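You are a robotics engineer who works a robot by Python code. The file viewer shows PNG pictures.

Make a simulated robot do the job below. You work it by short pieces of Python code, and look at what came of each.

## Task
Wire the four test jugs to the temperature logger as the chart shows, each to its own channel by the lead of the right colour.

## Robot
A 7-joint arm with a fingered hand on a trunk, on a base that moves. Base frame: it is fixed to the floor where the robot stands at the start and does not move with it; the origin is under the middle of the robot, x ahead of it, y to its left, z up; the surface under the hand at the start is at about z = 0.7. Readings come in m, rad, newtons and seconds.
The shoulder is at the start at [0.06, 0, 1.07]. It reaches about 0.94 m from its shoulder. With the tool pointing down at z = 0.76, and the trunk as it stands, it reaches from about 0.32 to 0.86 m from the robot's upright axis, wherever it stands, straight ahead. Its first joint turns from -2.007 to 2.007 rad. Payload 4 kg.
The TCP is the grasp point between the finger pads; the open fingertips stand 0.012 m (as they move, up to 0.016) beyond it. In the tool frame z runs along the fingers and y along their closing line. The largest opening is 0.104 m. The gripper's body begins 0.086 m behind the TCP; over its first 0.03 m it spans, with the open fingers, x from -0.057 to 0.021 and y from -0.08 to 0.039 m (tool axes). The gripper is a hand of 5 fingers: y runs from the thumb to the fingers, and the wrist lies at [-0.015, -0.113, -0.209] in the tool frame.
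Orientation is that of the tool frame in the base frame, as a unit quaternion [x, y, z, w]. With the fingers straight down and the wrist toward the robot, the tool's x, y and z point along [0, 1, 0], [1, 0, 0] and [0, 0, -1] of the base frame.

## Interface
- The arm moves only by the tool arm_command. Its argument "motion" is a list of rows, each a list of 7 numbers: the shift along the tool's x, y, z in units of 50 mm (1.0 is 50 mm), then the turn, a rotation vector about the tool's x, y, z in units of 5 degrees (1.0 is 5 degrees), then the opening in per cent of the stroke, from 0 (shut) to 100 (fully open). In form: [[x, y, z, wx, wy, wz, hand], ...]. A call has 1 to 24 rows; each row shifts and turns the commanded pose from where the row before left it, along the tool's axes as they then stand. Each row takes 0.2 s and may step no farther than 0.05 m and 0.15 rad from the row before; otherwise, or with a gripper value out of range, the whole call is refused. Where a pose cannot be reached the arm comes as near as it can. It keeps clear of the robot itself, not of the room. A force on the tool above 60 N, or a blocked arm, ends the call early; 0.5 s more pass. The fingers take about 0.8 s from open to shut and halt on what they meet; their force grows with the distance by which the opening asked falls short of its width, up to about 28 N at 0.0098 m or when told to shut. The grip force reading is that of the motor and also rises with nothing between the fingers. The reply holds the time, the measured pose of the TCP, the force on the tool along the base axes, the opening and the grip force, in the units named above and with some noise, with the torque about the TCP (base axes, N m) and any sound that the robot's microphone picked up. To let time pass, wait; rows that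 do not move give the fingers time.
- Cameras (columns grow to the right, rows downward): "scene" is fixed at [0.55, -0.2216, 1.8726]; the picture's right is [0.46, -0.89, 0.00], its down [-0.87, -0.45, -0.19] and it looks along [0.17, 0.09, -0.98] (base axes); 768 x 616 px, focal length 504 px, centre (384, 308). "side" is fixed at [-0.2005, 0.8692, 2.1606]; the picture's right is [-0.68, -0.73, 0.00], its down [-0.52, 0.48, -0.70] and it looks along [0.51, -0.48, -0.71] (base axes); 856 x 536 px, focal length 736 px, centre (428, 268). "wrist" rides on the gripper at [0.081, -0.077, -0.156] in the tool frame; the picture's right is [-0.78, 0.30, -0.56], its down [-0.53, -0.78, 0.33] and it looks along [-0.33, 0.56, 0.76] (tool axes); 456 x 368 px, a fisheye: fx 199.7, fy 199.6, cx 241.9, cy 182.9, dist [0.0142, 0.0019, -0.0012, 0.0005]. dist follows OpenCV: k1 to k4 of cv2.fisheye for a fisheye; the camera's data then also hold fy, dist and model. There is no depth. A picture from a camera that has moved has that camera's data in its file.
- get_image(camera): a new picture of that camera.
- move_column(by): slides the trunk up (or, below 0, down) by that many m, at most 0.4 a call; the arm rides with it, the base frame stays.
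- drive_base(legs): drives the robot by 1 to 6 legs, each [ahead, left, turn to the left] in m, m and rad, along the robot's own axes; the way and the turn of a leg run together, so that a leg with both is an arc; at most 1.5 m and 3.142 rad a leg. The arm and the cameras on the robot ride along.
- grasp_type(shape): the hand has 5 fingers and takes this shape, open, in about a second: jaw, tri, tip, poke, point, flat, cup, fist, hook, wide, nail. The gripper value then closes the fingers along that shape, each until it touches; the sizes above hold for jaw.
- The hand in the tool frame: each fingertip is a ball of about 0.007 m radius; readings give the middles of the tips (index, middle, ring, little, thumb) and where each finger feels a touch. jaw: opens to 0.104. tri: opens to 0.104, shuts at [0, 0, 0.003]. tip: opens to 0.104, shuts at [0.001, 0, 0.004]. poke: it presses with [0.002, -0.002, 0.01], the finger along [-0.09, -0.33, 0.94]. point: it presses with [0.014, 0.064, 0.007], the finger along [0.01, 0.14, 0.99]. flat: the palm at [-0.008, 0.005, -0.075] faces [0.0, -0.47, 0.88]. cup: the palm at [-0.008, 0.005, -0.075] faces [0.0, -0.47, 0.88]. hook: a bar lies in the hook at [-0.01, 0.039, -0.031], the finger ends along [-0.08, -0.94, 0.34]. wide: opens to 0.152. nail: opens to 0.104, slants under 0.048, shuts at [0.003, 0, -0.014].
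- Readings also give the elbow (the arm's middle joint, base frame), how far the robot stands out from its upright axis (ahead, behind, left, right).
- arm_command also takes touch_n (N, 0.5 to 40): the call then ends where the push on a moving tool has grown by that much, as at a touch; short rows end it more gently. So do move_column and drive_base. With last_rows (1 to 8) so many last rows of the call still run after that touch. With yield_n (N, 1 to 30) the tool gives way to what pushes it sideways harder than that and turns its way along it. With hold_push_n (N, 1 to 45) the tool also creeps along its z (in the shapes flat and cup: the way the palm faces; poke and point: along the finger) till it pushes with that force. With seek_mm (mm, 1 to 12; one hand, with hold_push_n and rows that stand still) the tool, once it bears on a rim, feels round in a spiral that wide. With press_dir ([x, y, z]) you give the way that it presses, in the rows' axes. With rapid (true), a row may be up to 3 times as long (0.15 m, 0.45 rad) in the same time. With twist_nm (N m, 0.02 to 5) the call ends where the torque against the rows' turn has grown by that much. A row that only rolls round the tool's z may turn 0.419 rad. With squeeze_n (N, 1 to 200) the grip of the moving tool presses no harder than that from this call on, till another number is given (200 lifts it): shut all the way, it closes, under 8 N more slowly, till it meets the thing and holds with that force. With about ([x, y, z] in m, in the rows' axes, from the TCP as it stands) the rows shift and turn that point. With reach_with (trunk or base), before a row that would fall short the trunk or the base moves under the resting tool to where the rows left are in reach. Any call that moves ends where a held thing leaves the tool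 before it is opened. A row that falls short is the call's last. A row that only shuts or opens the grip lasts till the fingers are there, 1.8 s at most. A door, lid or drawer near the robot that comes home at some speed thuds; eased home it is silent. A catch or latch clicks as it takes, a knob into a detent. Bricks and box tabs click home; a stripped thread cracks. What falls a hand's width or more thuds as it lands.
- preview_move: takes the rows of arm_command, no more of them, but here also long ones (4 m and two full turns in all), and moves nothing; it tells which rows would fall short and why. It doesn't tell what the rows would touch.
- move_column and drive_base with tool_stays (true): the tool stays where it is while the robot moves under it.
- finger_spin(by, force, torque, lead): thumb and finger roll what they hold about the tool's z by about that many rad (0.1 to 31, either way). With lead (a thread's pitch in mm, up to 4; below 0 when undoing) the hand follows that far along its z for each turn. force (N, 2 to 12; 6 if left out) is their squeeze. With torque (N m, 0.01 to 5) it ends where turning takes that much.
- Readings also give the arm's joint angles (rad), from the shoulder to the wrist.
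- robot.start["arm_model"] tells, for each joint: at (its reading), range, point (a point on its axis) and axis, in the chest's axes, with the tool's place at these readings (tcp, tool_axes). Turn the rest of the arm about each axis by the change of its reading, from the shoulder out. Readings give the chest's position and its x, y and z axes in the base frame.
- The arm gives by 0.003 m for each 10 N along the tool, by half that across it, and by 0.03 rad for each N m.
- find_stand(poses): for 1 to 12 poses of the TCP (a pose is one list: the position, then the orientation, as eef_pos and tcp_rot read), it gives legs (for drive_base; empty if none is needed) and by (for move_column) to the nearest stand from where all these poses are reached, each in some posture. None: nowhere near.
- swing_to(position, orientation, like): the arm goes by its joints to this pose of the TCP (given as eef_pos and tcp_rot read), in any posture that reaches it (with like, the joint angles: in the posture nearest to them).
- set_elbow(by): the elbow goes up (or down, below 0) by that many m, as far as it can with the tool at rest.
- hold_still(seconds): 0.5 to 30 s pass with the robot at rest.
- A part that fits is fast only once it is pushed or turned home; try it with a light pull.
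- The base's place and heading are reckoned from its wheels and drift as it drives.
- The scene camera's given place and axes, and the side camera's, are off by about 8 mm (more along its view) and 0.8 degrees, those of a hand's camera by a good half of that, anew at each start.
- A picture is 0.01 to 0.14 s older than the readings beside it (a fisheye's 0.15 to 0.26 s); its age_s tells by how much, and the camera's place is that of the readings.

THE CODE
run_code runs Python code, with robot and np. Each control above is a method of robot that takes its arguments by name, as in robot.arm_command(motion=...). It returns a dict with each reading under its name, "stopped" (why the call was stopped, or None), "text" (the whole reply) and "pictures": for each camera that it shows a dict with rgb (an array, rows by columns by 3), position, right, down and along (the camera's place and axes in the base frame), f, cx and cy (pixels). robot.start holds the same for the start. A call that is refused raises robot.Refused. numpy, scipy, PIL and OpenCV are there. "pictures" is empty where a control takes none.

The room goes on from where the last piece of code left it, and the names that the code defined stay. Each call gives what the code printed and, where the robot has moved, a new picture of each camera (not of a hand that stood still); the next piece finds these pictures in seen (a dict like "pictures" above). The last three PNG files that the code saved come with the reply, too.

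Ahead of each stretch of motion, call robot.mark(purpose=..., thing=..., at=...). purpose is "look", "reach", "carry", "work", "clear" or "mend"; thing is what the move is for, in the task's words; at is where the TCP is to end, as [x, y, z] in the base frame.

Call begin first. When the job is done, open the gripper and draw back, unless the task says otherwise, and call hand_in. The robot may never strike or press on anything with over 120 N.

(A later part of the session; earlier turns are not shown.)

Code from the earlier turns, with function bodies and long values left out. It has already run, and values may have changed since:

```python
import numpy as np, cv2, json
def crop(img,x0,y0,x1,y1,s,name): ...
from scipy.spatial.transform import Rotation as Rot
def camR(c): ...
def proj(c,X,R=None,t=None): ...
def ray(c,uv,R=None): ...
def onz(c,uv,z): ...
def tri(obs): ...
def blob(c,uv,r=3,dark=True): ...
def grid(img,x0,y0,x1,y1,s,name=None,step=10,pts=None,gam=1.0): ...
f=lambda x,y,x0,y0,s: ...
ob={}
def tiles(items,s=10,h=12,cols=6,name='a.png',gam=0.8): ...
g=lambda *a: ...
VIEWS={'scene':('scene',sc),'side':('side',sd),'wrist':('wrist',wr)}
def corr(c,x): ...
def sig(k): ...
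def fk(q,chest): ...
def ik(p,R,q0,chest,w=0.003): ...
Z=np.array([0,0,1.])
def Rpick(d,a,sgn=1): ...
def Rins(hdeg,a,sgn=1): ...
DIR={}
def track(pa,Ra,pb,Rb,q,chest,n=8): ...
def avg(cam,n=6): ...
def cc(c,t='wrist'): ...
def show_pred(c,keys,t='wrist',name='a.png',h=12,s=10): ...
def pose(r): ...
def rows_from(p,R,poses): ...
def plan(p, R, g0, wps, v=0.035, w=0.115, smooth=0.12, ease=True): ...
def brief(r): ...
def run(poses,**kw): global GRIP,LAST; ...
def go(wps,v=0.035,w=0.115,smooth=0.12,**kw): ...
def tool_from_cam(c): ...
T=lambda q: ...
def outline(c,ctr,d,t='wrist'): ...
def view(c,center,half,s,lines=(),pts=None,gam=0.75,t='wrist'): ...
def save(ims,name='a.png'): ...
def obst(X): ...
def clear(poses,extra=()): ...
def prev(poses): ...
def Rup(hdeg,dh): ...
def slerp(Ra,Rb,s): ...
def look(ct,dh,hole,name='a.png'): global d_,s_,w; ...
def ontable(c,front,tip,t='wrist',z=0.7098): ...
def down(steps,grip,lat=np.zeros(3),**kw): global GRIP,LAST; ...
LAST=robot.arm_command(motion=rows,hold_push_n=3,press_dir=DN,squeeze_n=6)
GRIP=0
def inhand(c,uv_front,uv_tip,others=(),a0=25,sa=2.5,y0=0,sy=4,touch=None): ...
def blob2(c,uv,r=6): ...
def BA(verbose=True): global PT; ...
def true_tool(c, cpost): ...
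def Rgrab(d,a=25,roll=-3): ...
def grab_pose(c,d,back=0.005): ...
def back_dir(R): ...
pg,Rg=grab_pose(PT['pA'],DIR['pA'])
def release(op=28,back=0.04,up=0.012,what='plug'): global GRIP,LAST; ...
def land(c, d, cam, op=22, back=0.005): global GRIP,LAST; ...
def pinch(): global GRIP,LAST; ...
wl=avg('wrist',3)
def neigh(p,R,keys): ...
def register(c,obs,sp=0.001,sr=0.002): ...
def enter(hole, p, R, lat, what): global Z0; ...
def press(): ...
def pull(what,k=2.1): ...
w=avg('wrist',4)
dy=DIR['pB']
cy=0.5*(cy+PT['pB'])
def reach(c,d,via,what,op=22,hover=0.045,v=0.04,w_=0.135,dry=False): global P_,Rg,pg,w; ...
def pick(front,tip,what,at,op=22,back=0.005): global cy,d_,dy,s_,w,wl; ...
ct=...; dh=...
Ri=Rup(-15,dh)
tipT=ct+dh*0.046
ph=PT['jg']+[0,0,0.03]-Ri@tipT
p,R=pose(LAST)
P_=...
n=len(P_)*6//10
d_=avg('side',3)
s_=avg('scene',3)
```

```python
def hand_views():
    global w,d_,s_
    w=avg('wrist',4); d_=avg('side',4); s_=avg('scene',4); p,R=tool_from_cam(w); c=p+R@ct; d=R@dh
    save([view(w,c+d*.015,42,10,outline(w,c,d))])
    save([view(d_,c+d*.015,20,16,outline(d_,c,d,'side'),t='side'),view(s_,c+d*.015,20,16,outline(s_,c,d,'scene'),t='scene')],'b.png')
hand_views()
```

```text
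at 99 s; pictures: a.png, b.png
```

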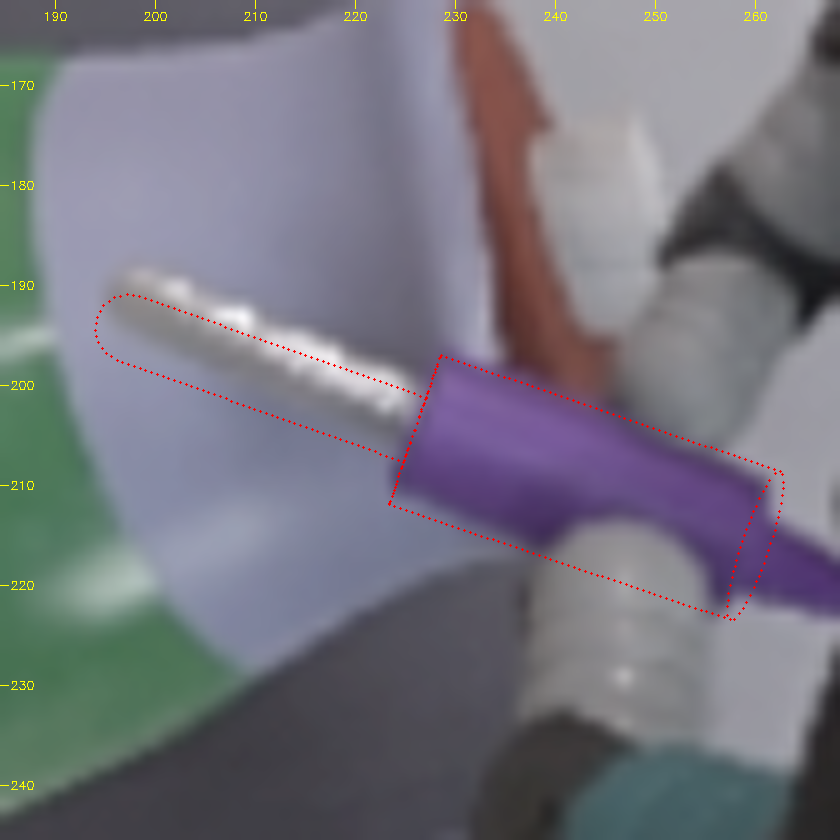

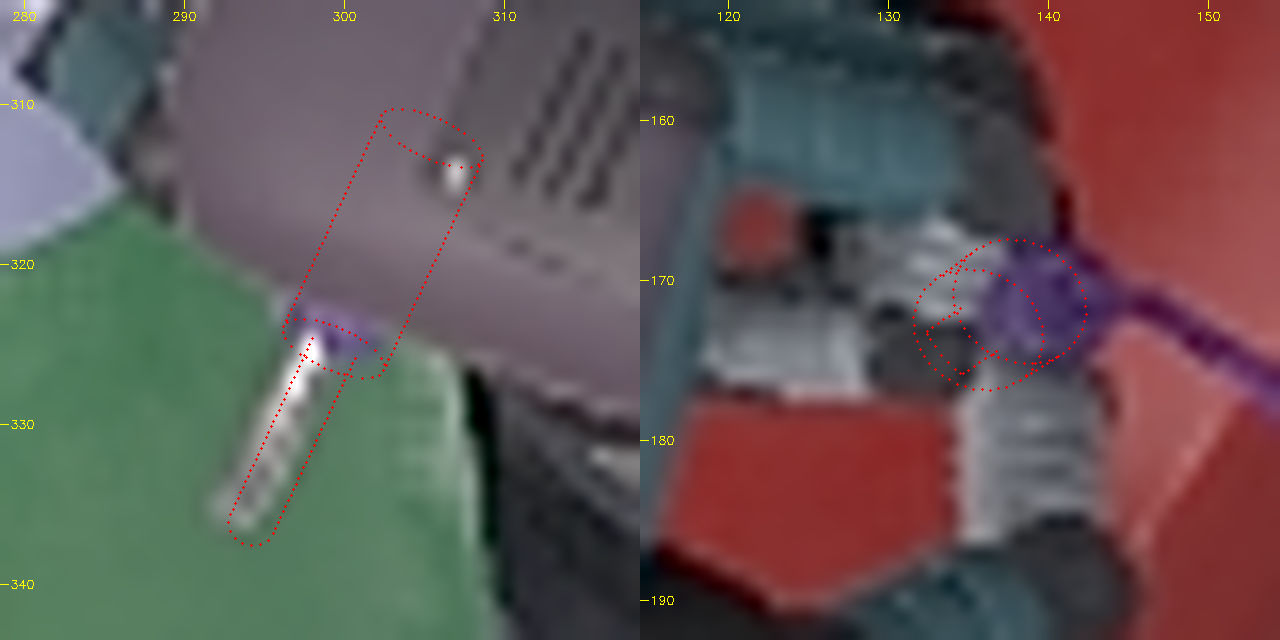

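```python
ct,dh=inhand(w,(226.6,203.3),(194.8,190.0),[('side',d_,(298.8,325.0),(292.6,336.4))],a0=20,sa=3,y0=-1,sy=2.5)
Ri=Rup(-15,dh); tipT=ct+dh*0.046
ph=PT['jg']+[0,0,0.03]-Ri@tipT
p,R=pose(LAST)
P_=plan(p,R,0,[(np.array([0.755,0.38,1.085]),slerp(R,Ri,0.7),0),(ph+[-0.035,0,0.01],Ri,0),(ph,Ri,0)],v=0.028,w=0.12)
clear(P_,[('tip',tipT,.003)])
run(P_,squeeze_n=18)
look(ct,dh,PT['jg'])
```

```text
ctr [  8.5  -1.7 -11.3] a 20.7 ytilt 0.4 tip [51.5 -1.4  5. ] res [-0.8 -0.5  0.9  0.5 -0.1  0.4  0.1  0.2  0.6 -0.3  1.8 -0.   0.6]
rows 11 near: {}
t 102.5 pos [0.8668, 0.3792, 1.0863] F [-0.2, -0.8, -0.8] T [0.01, -0.01, 0.0] gap 0.0058 gf 8.4 stop None 
 q [-0.431, 0.997, 0.524, 0.897, 1.328, -0.417, -3.016] elbow [0.4247, 0.0608, 1.259]
  fingertips: [[0.0027, 0.0098, -0.0131], [-0.008, -0.0021, -0.0591], [-0.0249, -0.0042, -0.066], [-0.0365, -0.0056, -0.0709], [0.0027, -0.0131, -0.0148]]
  touch: [[0.0029, 0.005, -0.0112], -, -, -, [0.0027, -0.0084, -0.0121]]
  joints allow a turn about the tool's z of: [0.0, 0.0]
 rows 11 err mm [-2.3  0.4 -2. ] deg [-0.16  0.22  0.07]
tool [0.8677 0.3776 1.0858] tip [0.854  0.3791 1.0359] axis [-0.004 -0.005 -1.   ] tip-hole mm [-1.6 -1.4 27.6]
at 102 s; pictures: scene, wrist, side, a.png, b.png
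```

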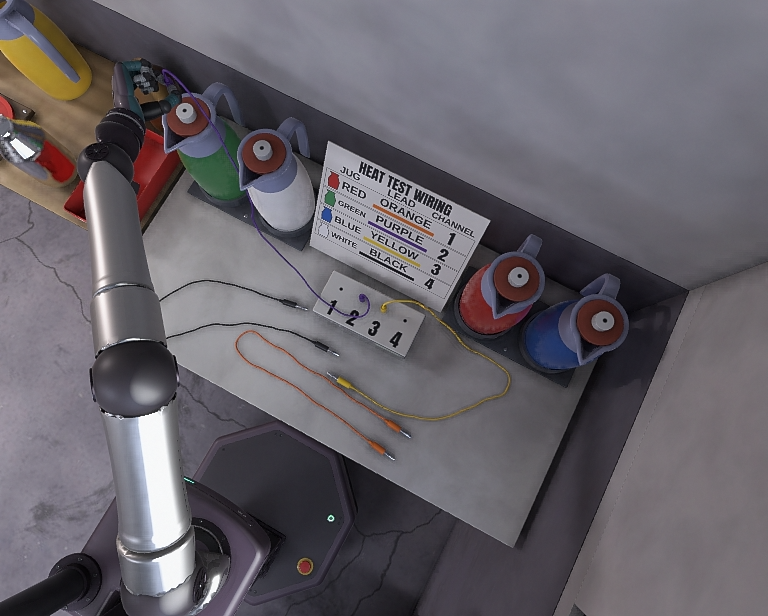

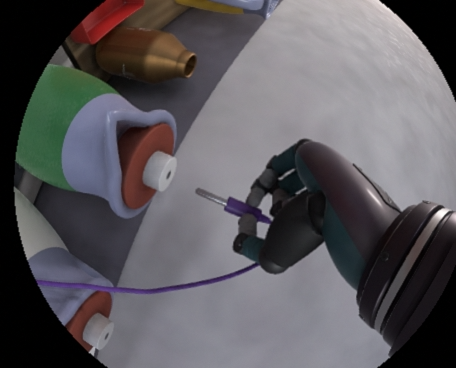

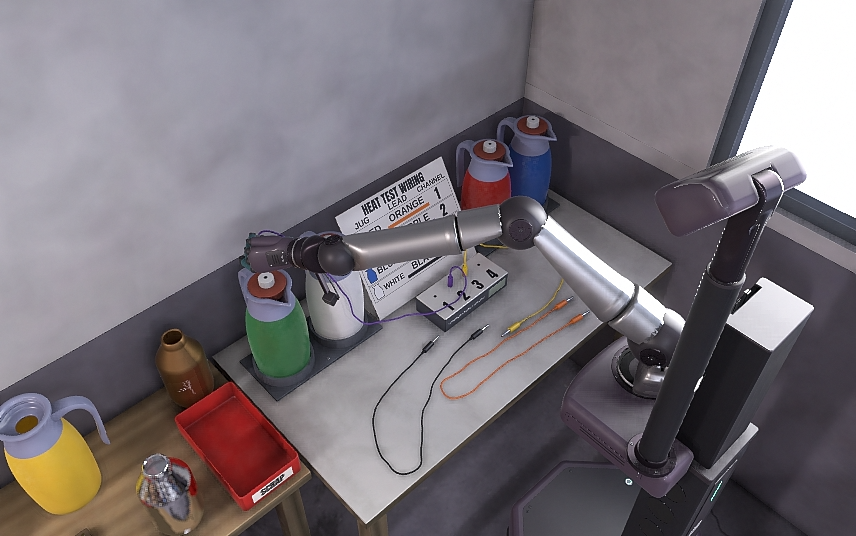

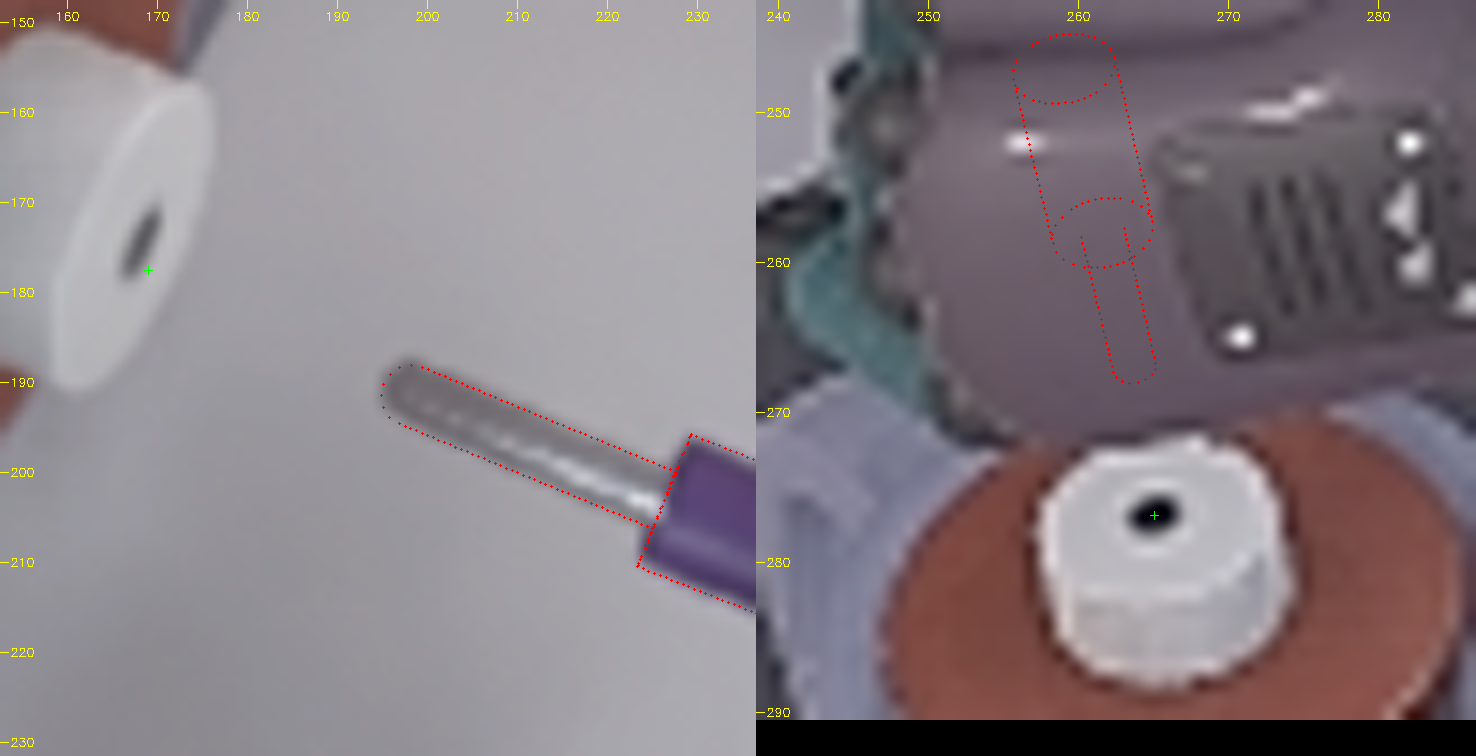

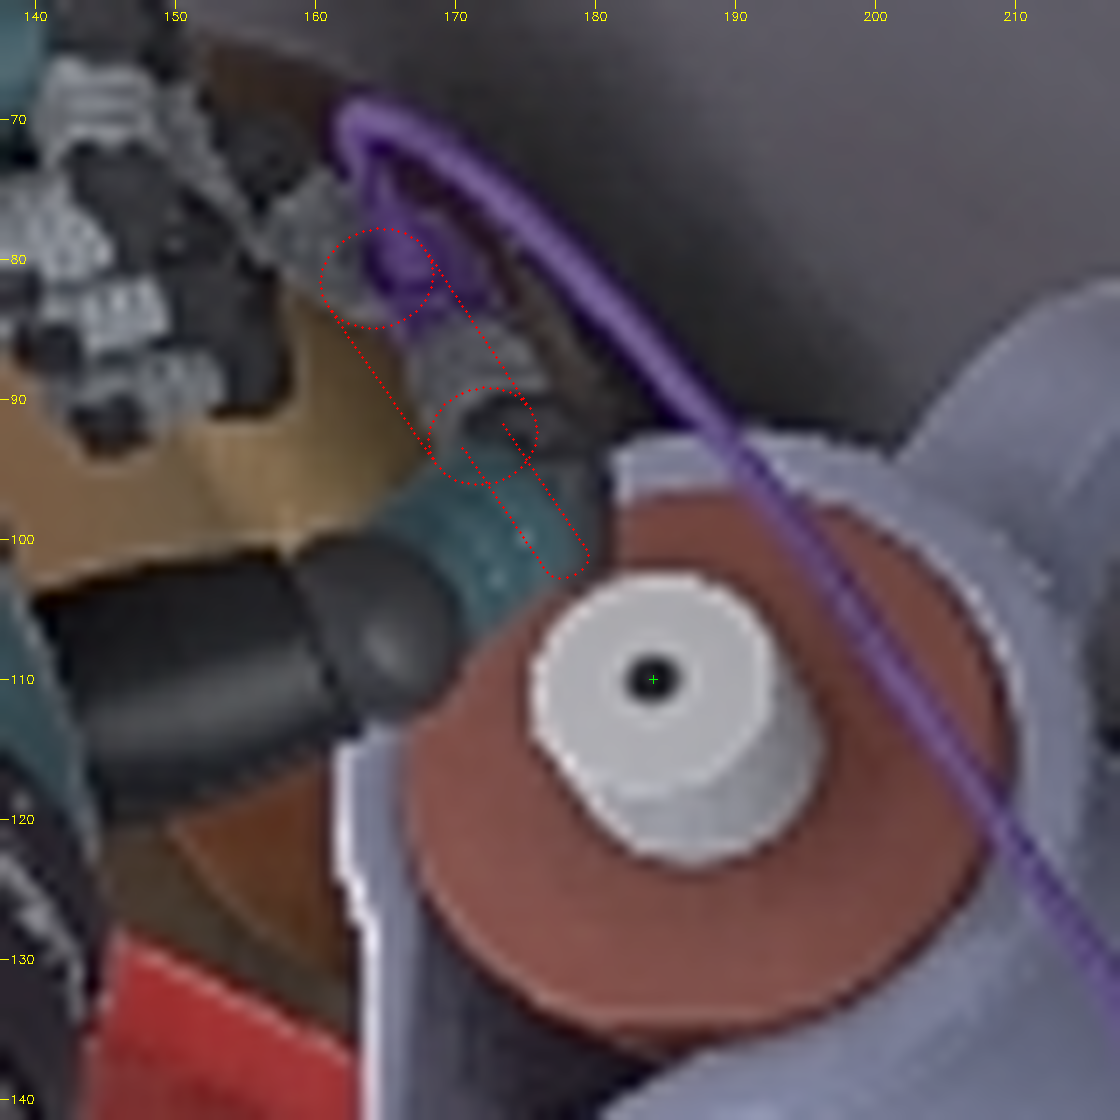

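```python
w8=w; pr={k:proj(cc(w),PT[k])[0] for k in ['jg','jw']}
bl={'jg':blob2(w,(168.3,174.6),6),'jw':blob2(w,(106,336),5)}
print(pr,bl)
tiles([(k,w,bl[k]) for k in bl],h=20,s=10,cols=2)
VIEWS['w8']=('wrist',w8)
for k in bl: ob[k]['w8']=bl[k]
C=BA()
p,R=true_tool(w8,C['w8'])
ct,dh=inhand(w,(226.6,203.1),(195.0,189.6),a0=20.5,sa=2.5,y0=0.4,sy=2.5)
print(p,(p+R@(ct+dh*.046)-PT['jg'])*1000,R@dh)
c=p+R@ct; d=R@dh
save([view(s_,c,22,22,outline(s_,c,d,'scene'),[PT['jg'],c-d*0.028],t='scene',gam=0.6)],'b.png')
```

```text
{'jg': array([168.95729913, 177.54633194]), 'jw': array([107.93524575, 336.66169007])} {'jg': array([168.35042929, 174.6229138 ]), 'jw': array([106.32367418, 335.86027745])}
scene [ -0.2  -0.6 -15.6] [ 0.01 -0.1  -1.31]
side [1.4 0.7 5. ] [ 0.09 -0.29 -0.39]
wrist [-3.4  5.3  1.1] [0.17 0.07 0.4 ]
{'c1': [0.7341, -0.0101, 0.756], 'c2': [0.7359, -0.0649, 0.7561], 'c3': [0.7378, -0.1197, 0.7561], 'c4': [0.7396, -0.1745, 0.7561], 'jg': [0.8541, 0.3816, 1.0077], 'jw': [0.8588, 0.2105, 1.0079], 'jr': [0.8686, -0.3276, 1.0078], 'jb': [0.8678, -0.496, 1.0078], 'pB': [0.6612, 0.3617, 0.7083], 'pA': [0.7081, 0.3246, 0.7083], 'kA': [0.6491, 0.0892, 0.7083], 'kB': [0.5915, 0.0765, 0.7086], 'yA': [0.6107, -0.1165, 0.7082], 'yB': [0.5529, -0.1172, 0.7086], 'oA': [0.5217, -0.2669, 0.7085], 'oB': [0.4606, -0.2574, 0.7083]}
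{'wrist': [-0.5, 0.2, -0.1], 'w2': [-0.3, -0.1, -0.3], 'w3': [0.4, -0.2, 0.5], 'w4': [-0.7, 0.1, 0.3], 'w6': [-0.0, -0.2, -0.8], 'w8': [0.1, 0.6, 0.3]} cost 30.7 329
ctr [  8.4  -1.8 -11.3] a 19.4 ytilt 0.0 tip [51.8 -1.8  4. ] res [-0.3 -0.4  0.3  0.3 -0.   0.4  0.  -0.5 -0.1]
[0.86822101 0.37718926 1.08622914] [-0.75907595 -2.96764814 28.69139792] [-0.02805288 -0.00538172 -0.99959195]
at 102 s; pictures: a.png, b.png
```

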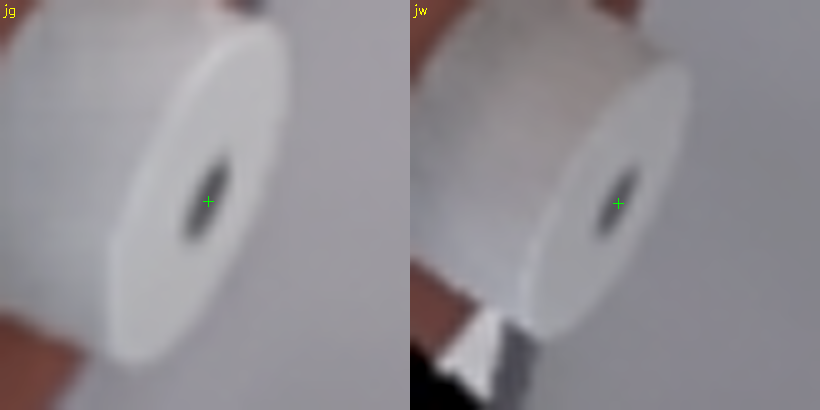

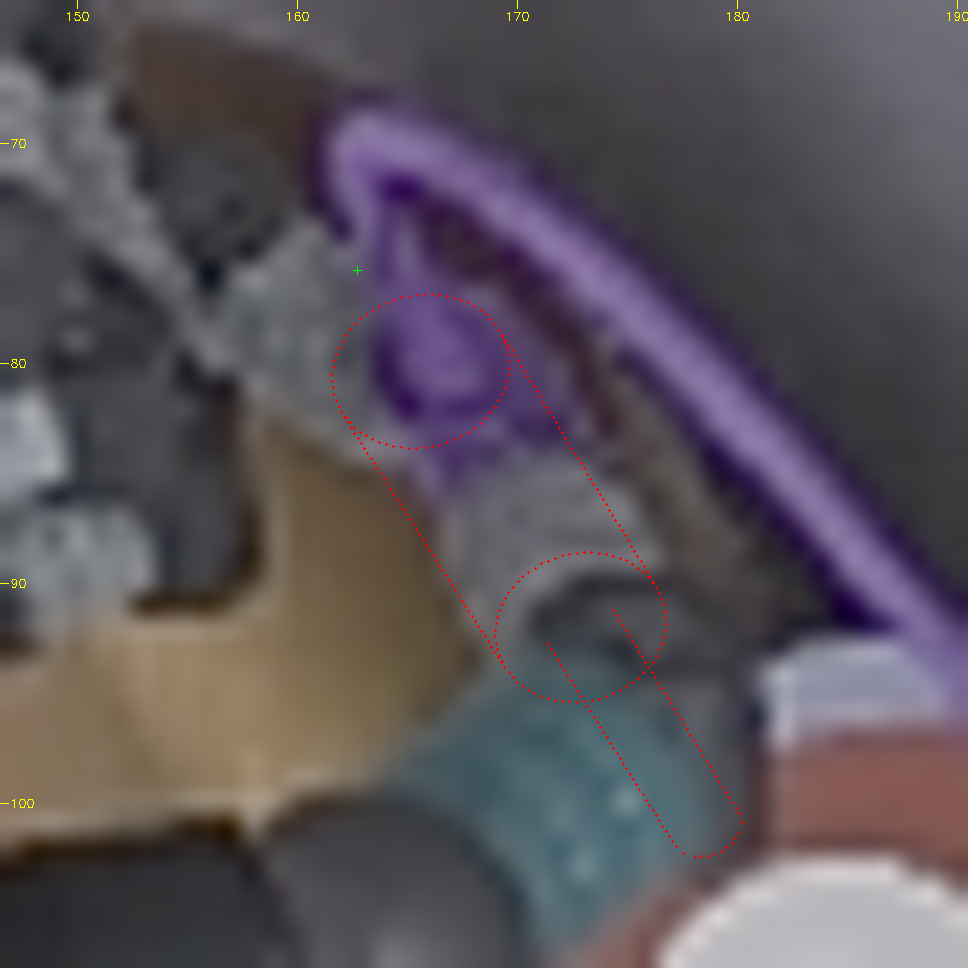

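```python
def enter(hole,p,R,what,bias=np.zeros(3),fix=1.0):
    global Z0,LAST
    tipT=ct+dh*.046; tip=p+R@tipT+bias; H=tip[2]-hole[2]; Z0=0.5*(LAST['eef_pos'][2]+p[2])-H
    R2=Rot.from_rotvec(np.cross(R@dh,-Z)*fix).as_matrix()@R
    robot.mark(purpose="work",thing=what,at=[float(x) for x in hole-R2@tipT-[0,0,0.03]])
    n=int(np.ceil((H-0.003)/0.0048)); st=[(H-0.003)/n]*n+[0.002]*4+[0.003]*2; ps=[]; z=0
    for i,s in enumerate(st):
        z+=s; u=min(1,(i+1)/3); Ru=slerp(R,R2,u); t=tip+u*np.array([hole[0]-tip[0],hole[1]-tip[1],0])-[0,0,z]
        ps.append((t-bias-Ru@tipT,Ru,0))
    print('tip off mm',np.round((tip-hole)*1000,1))
    LAST=robot.arm_command(motion=rows_from(p,R,ps),touch_n=4.0); brief(LAST)
    dep=Z0-LAST['eef_pos'][2]; print('depth',round(dep,4)); return dep
dep=enter(PT['jg'],p,R,"purple lead's plug into the green jug",bias=np.array([0.001,0.0002,0]),fix=0.7)
look(ct,dh,PT['jg'])
```

```text
tip off mm [ 0.2 -2.8 28.7]
t 105.2 pos [0.8665, 0.3811, 1.0493] F [-0.5, 0.3, 0.8] T [-0.01, 0.02, -0.04] gap 0.0058 gf 7.9 stop None 
 q [-0.445, 1.037, 0.483, 0.942, 1.072, -0.421, -2.73] elbow [0.4307, 0.0652, 1.2472]
  fingertips: [[0.0027, 0.0098, -0.0131], [-0.008, -0.0021, -0.0591], [-0.0249, -0.0042, -0.066], [-0.0365, -0.0056, -0.0709], [0.0027, -0.0131, -0.0148]]
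  touch: [[0.0033, 0.0044, -0.0113], -, -, -, [0.0032, -0.0082, -0.0119]]
  joints allow a turn about the tool's z of: [1.745, 0.0]
depth 0.0083
tool [0.8664 0.3798 1.0488] tip [0.8527 0.3819 0.9987] axis [-0.005  0.007 -1.   ] tip-hole mm [-1.4  0.2 -9.1]
at 105 s; pictures: scene, wrist, side, a.png, b.png
```

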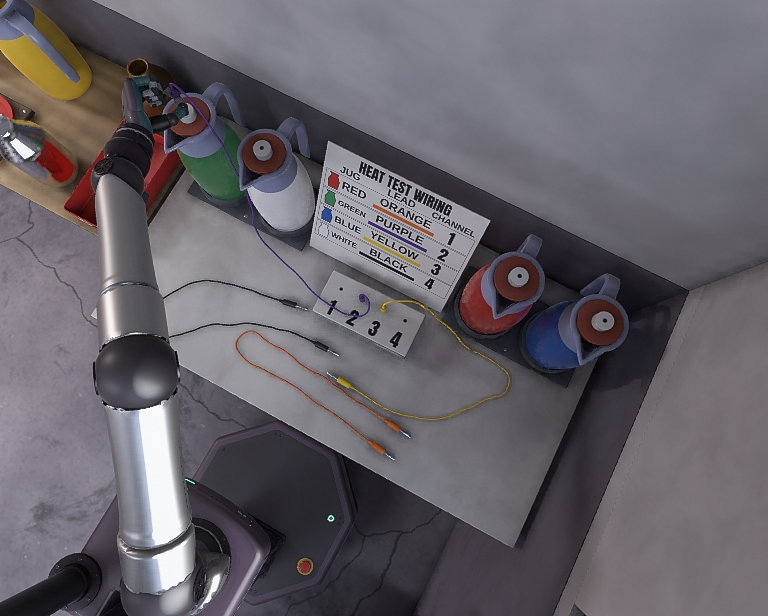

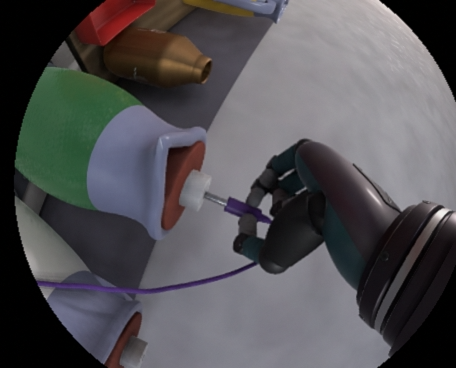

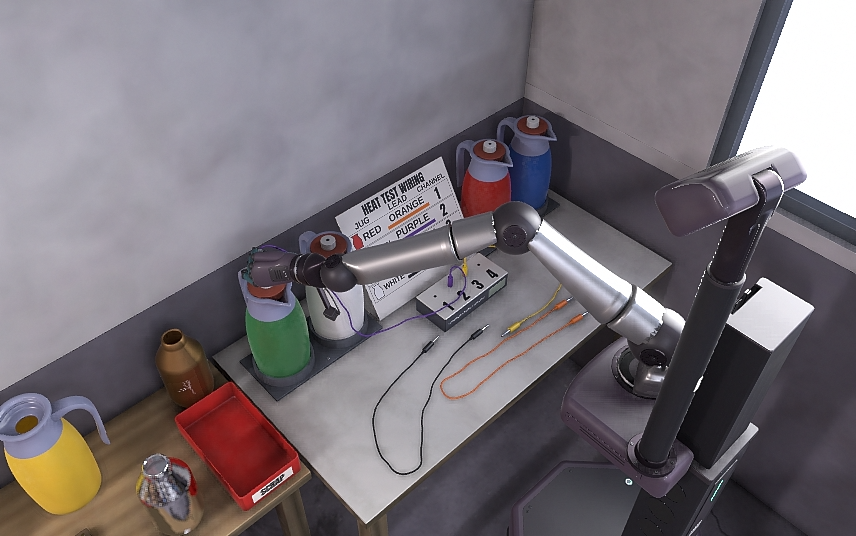

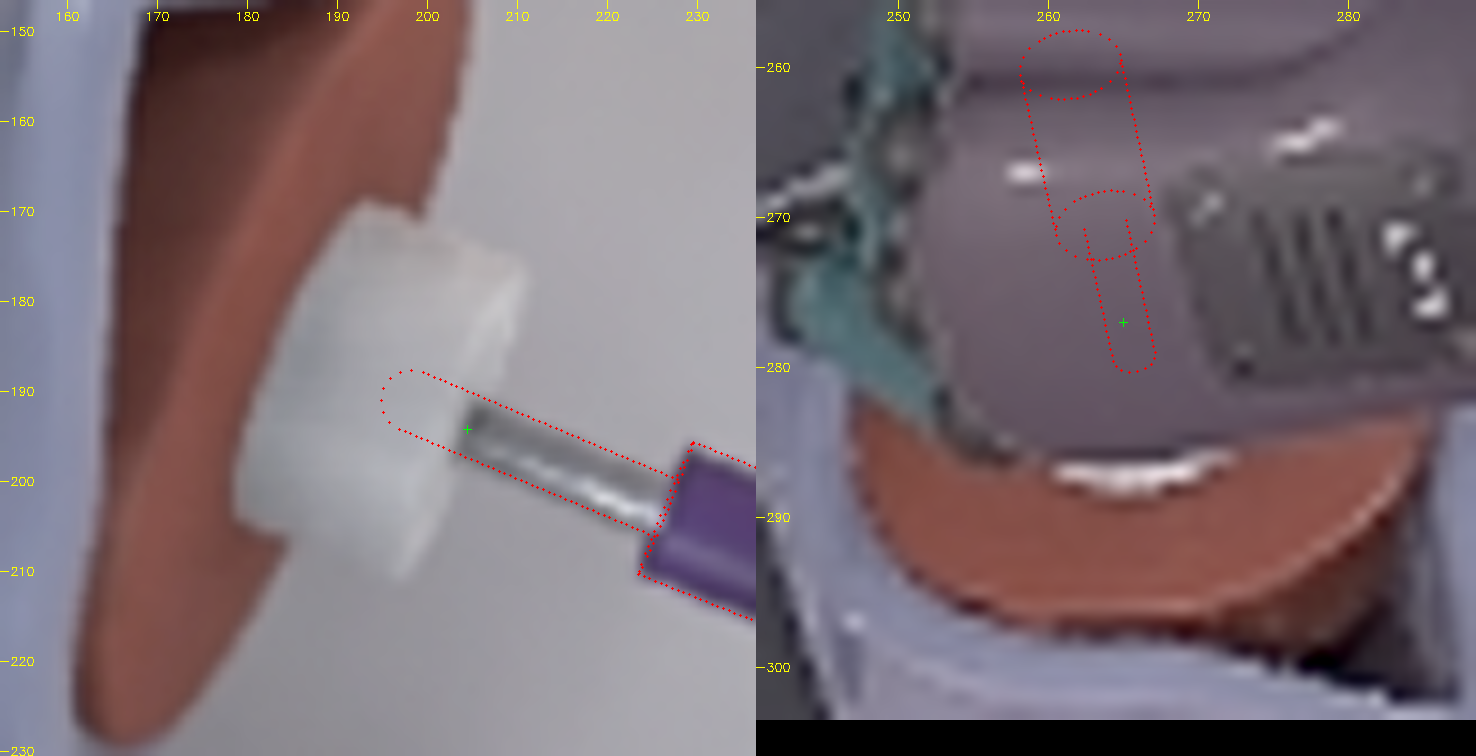

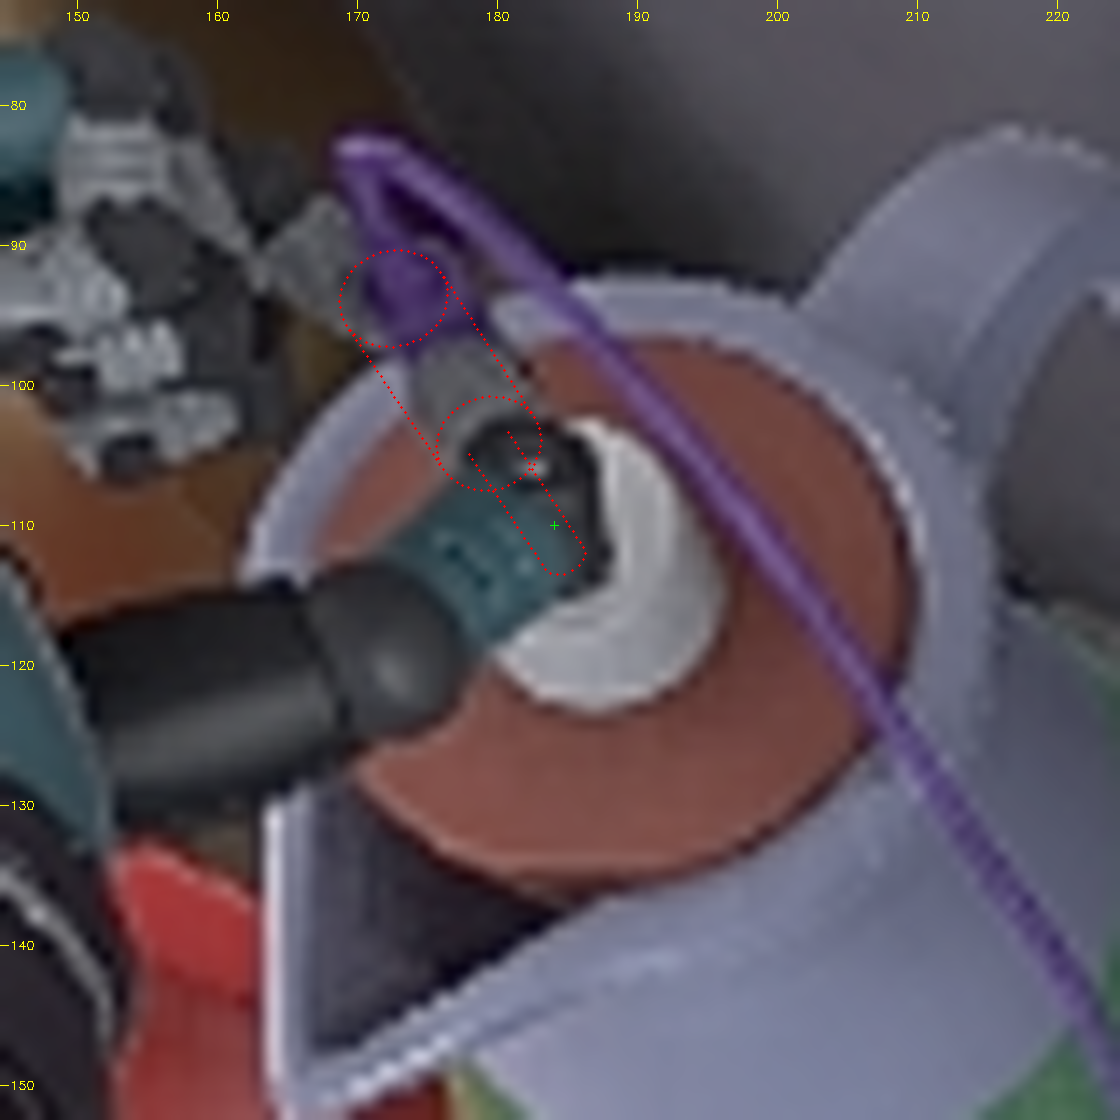

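```python
def press():
    p,R=pose(LAST); h=-back_dir(R)
    down([0.003]*5+[0.002]*11,0,lat=h*0.0005,touch_n=18.0,squeeze_n=27)
    print('depth',round(Z0-LAST['eef_pos'][2],4))
press()
w=avg('wrist',3); p,R=tool_from_cam(w)
save([view(w,PT['jg']+[0,0,0.01],42,10,outline(w,PT['jg']+[0,0,0.016],-Z))])
```

```text
t 109.2 pos [0.8657, 0.382, 1.0253] F [-4.5, -2.0, 5.0] T [0.02, 0.05, 0.06] gap 0.0058 gf 27.2 stop stopped in row 16: the force on the tool changed by as much as was asked; the commanded pose now lies on the row's line, as far along as the tool got 
 q [-0.449, 1.07, 0.471, 0.953, 0.976, -0.426, -2.627] elbow [0.4372, 0.073, 1.2348]
  fingertips: [[0.0027, 0.0098, -0.0131], [-0.0081, -0.0017, -0.0576], [-0.0249, -0.0042, -0.066], [-0.0365, -0.0056, -0.0709], [0.0018, -0.0126, -0.016]]
  touch: [[0.0022, 0.005, -0.0098], -, -, -, [0.0008, -0.0081, -0.0117]]
  joints allow a turn about the tool's z of: [1.571, 0.0]
  heard: snap
  stopped in row 16: the force on the tool changed by as much as was asked; the commanded pose now lies on the row's line, as far along as the tool got
depth 0.0323
at 109 s; pictures: scene, wrist, side, a.png
```

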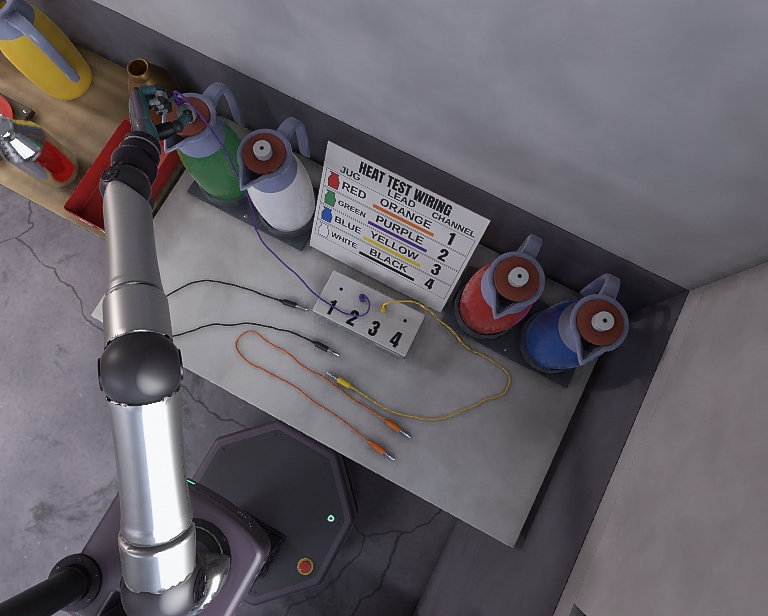

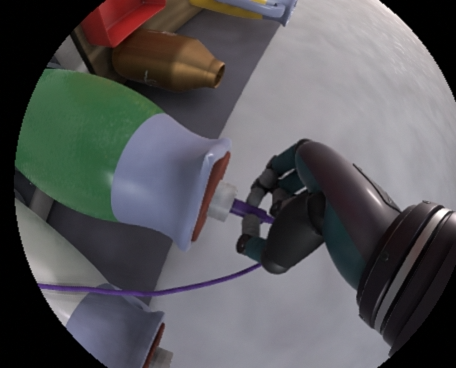

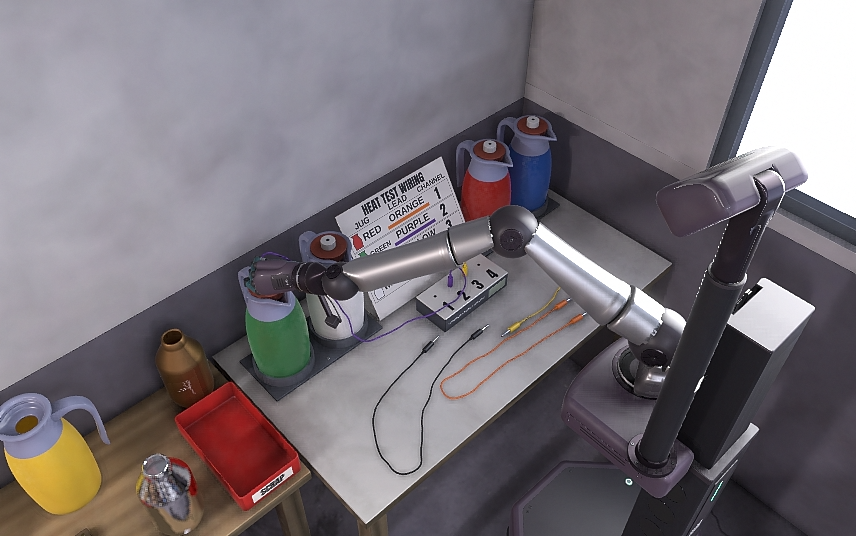

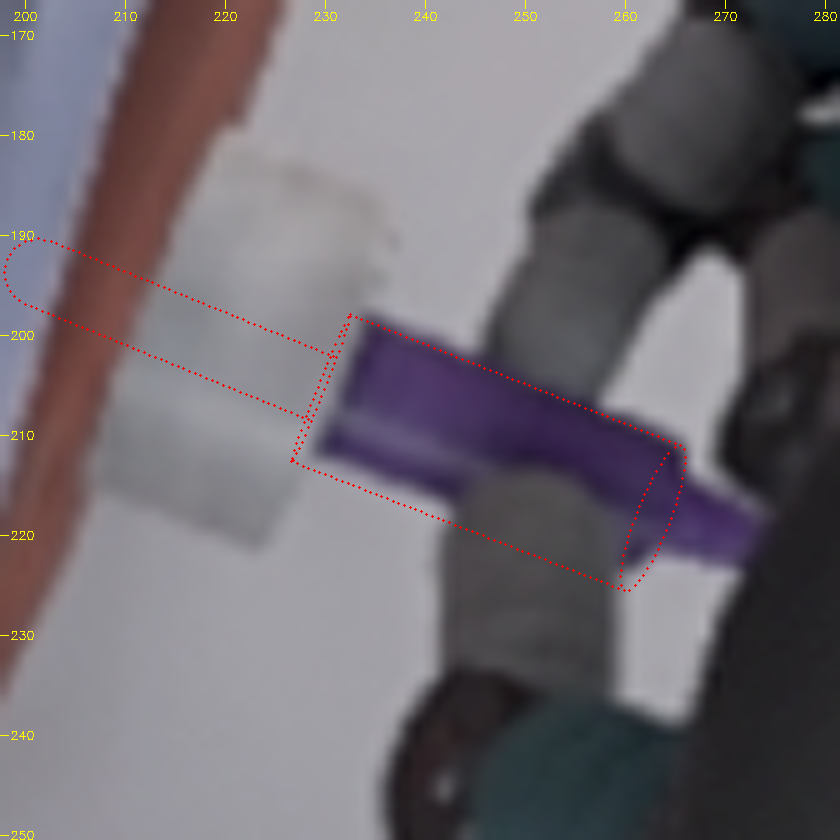

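```python
def pull(what,k=1.6):
    p,R=pose(LAST); u=(LAST['contact_force'][2]+3.5)/k/1000
    robot.mark(purpose="work",thing=what+", light pull",at=[float(x) for x in p+[0,0,0.002]])
    F=np.array(LAST['contact_force']); lat=np.array([F[0],F[1],0])*0.00012
    down([-u*0.55,-u*0.45,0,0],0,lat=lat)
pull("purple plug in the green jug")
s_=avg('scene',4); d_=avg('side',4)
grid(s_['rgb'],260,270,380,390,10,'a.png',gam=0.8)
grid(d_['rgb'],400,290,530,380,10,'b.png',gam=0.8)
```

```text
t 110.1 pos [0.8657, 0.3808, 1.0254] F [-2.0, -0.9, -2.9] T [0.0, -0.02, 0.04] gap 0.0056 gf 26.7 stop None 
 q [-0.449, 1.065, 0.469, 0.958, 0.981, -0.426, -2.63] elbow [0.436, 0.0707, 1.2387]
  mean force: [-2.02, -1.7, -1.84]
  fingertips: [[0.0027, 0.0098, -0.0131], [-0.0081, -0.0017, -0.0576], [-0.0249, -0.0042, -0.066], [-0.0365, -0.0056, -0.0709], [0.0018, -0.0126, -0.016]]
  touch: [[0.0032, 0.0058, -0.0098], -, -, -, [0.0023, -0.0081, -0.013]]
  joints allow a turn about the tool's z of: [1.745, 0.0]
at 110 s; pictures: scene, wrist, side, a.png, b.png
```

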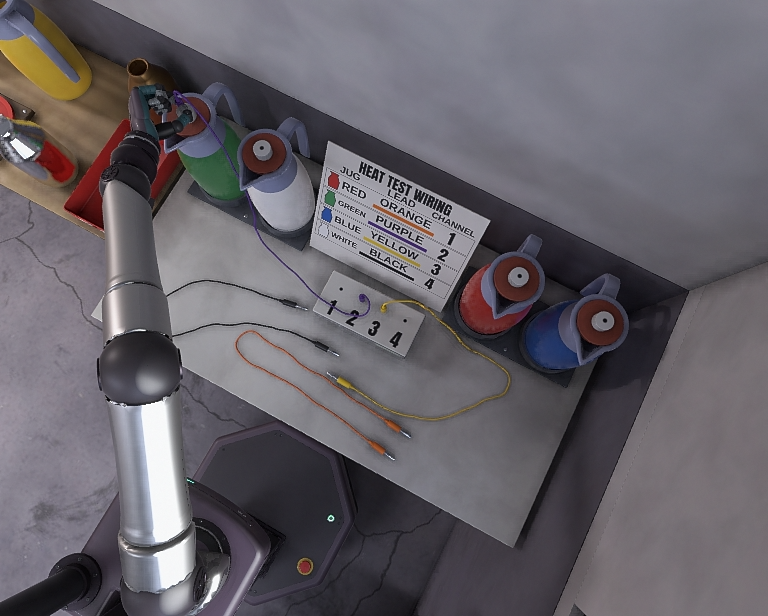

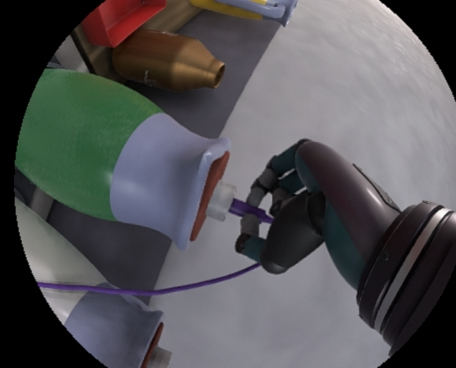

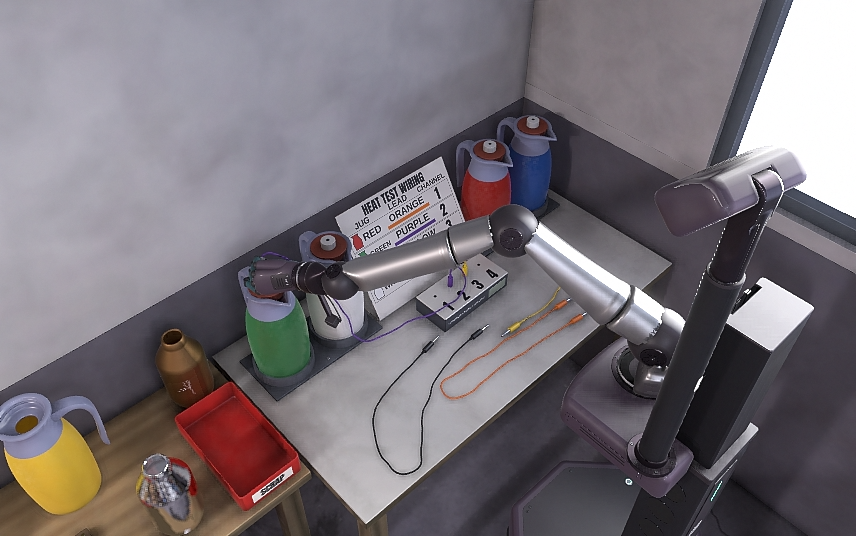

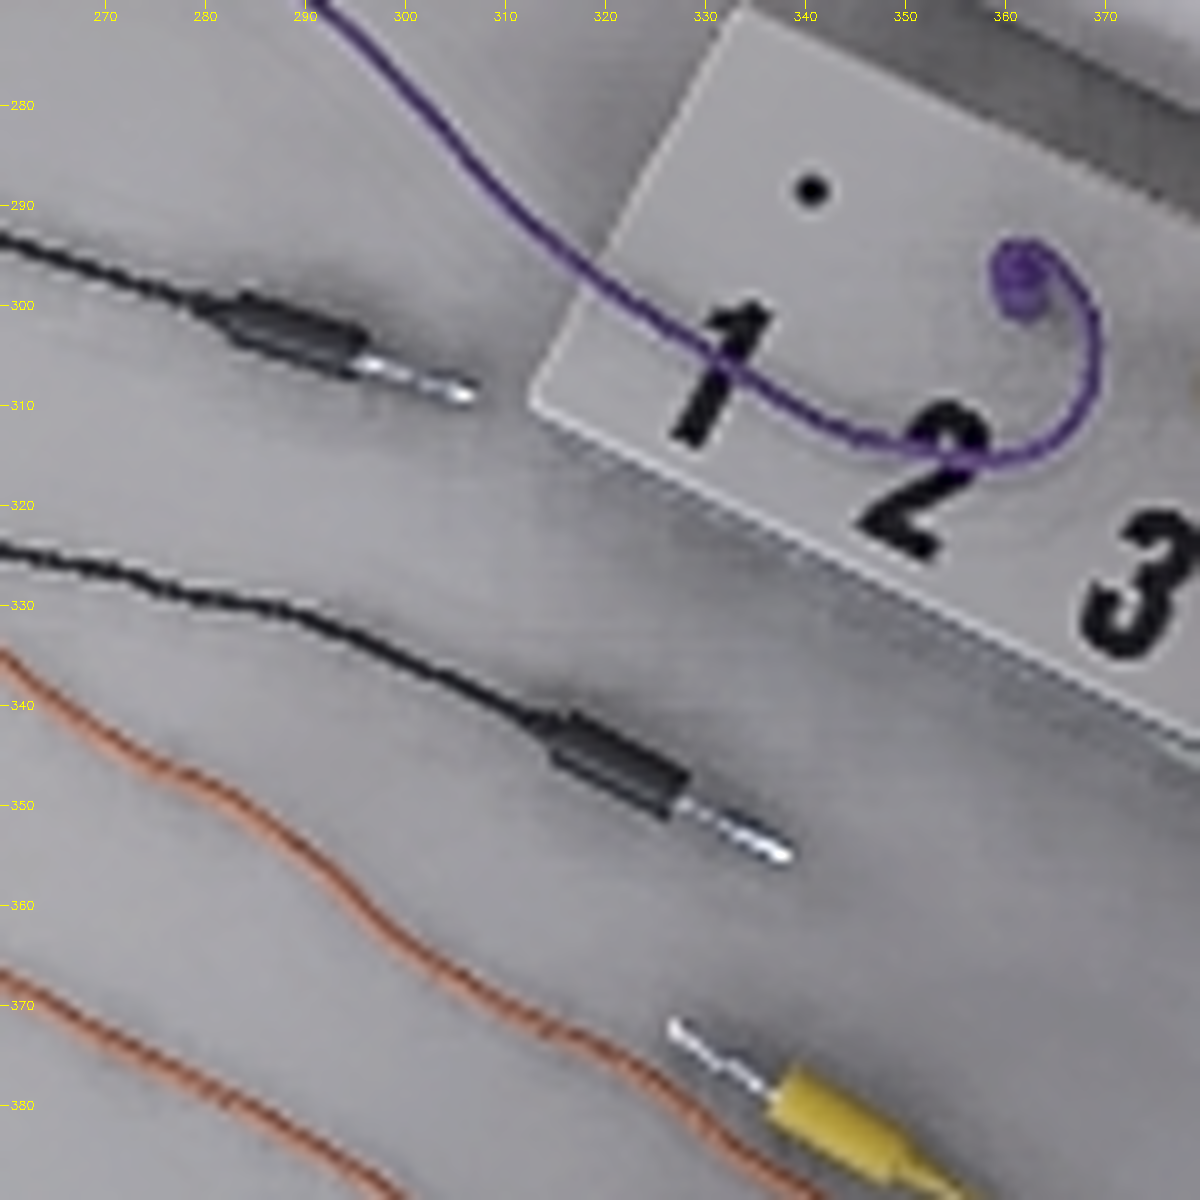

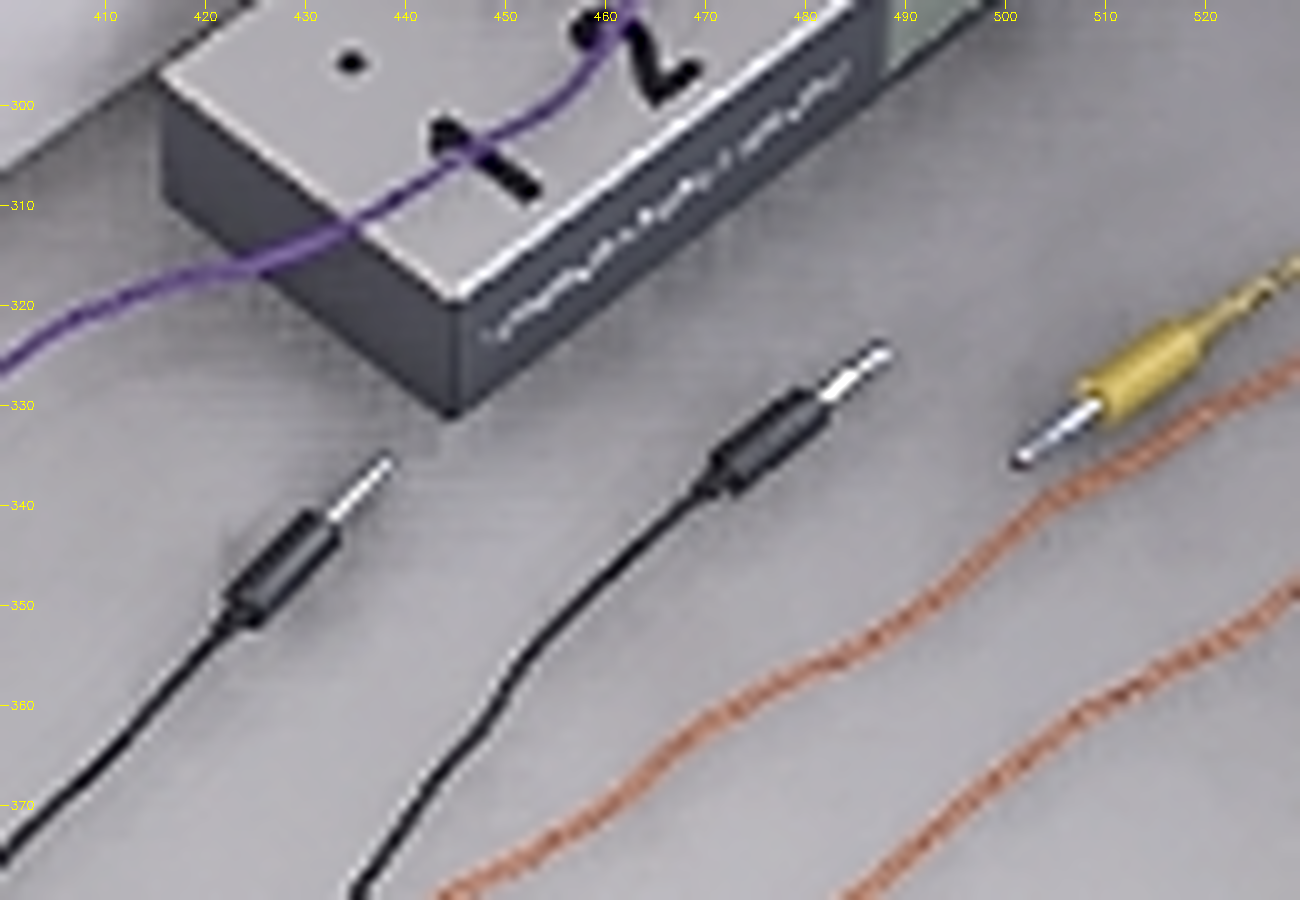

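```python
cy,dy=ontable(s_,g(679,798,260,270,10),g(797,858,260,270,10),t='scene',z=0.7083)
c2_,d2_=ontable(d_,g(822,403,400,290,10),g(893,347,400,290,10),t='side',z=0.7083)
save([view(s_,cy,22,16,outline(s_,cy,dy,'scene'),t='scene'),view(d_,cy,22,16,outline(d_,cy,dy,'side'),t='side')])
pg,Rg=grab_pose(cy,dy); p,R=pose(LAST); b=back_dir(R)
wps=[(p+b*0.045+[0,0,0.012],R,28),(np.array([0.72,0.34,1.05]),slerp(R,Rg,0.1),26),(np.array([0.60,0.13,0.95]),slerp(R,Rg,0.6),24),(pg+[0,0,0.10],Rg,22),(pg+[0,0,0.045],Rg,22),(pg,Rg,22)]
P_=plan(p,R,28,wps,v=0.04,w=0.135,smooth=0.05); clear(P_[2:]); prev(P_)
Ri=Rup(20,dh); ph=PT['c4']+[0,0,0.025]-Ri@(ct+dh*.046)
prev(wps+[(pg+[0,0,0.1],Rg,0),(ph+[-0.04,0,0.02],slerp(Rg,Ri,0.7),0),(ph,Ri,0),(ph-[0,0,0.065],Ri,0)])
```

```text
ctr [ 0.599  -0.0303  0.7083] dir [ 0.034 -0.999  0.   ] pin 0.0313
ctr [ 0.5983 -0.033   0.7083] dir [ 0.033 -0.999  0.   ] pin 0.0268
rows 22 near: {('thIP', 'logger'): (0.015, 21), ('thb2', 'logger'): (-0.002, 21), ('idx', 'table'): (-0.003, 21), ('thb', 'table'): (-0.003, 21), ('thIP', 'table'): (0.005, 21), ('mid', 'table'): (0.013, 21), ('ring', 'table'): (0.011, 21), ('lit', 'table'): (0.009, 21), ('palm', 'logger'): (0.009, 21), ('pip', 'table'): (0.024, 21)}
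every row is in reach
every row is in reach
at 110 s; pictures: scene, wrist, side, a.png
```

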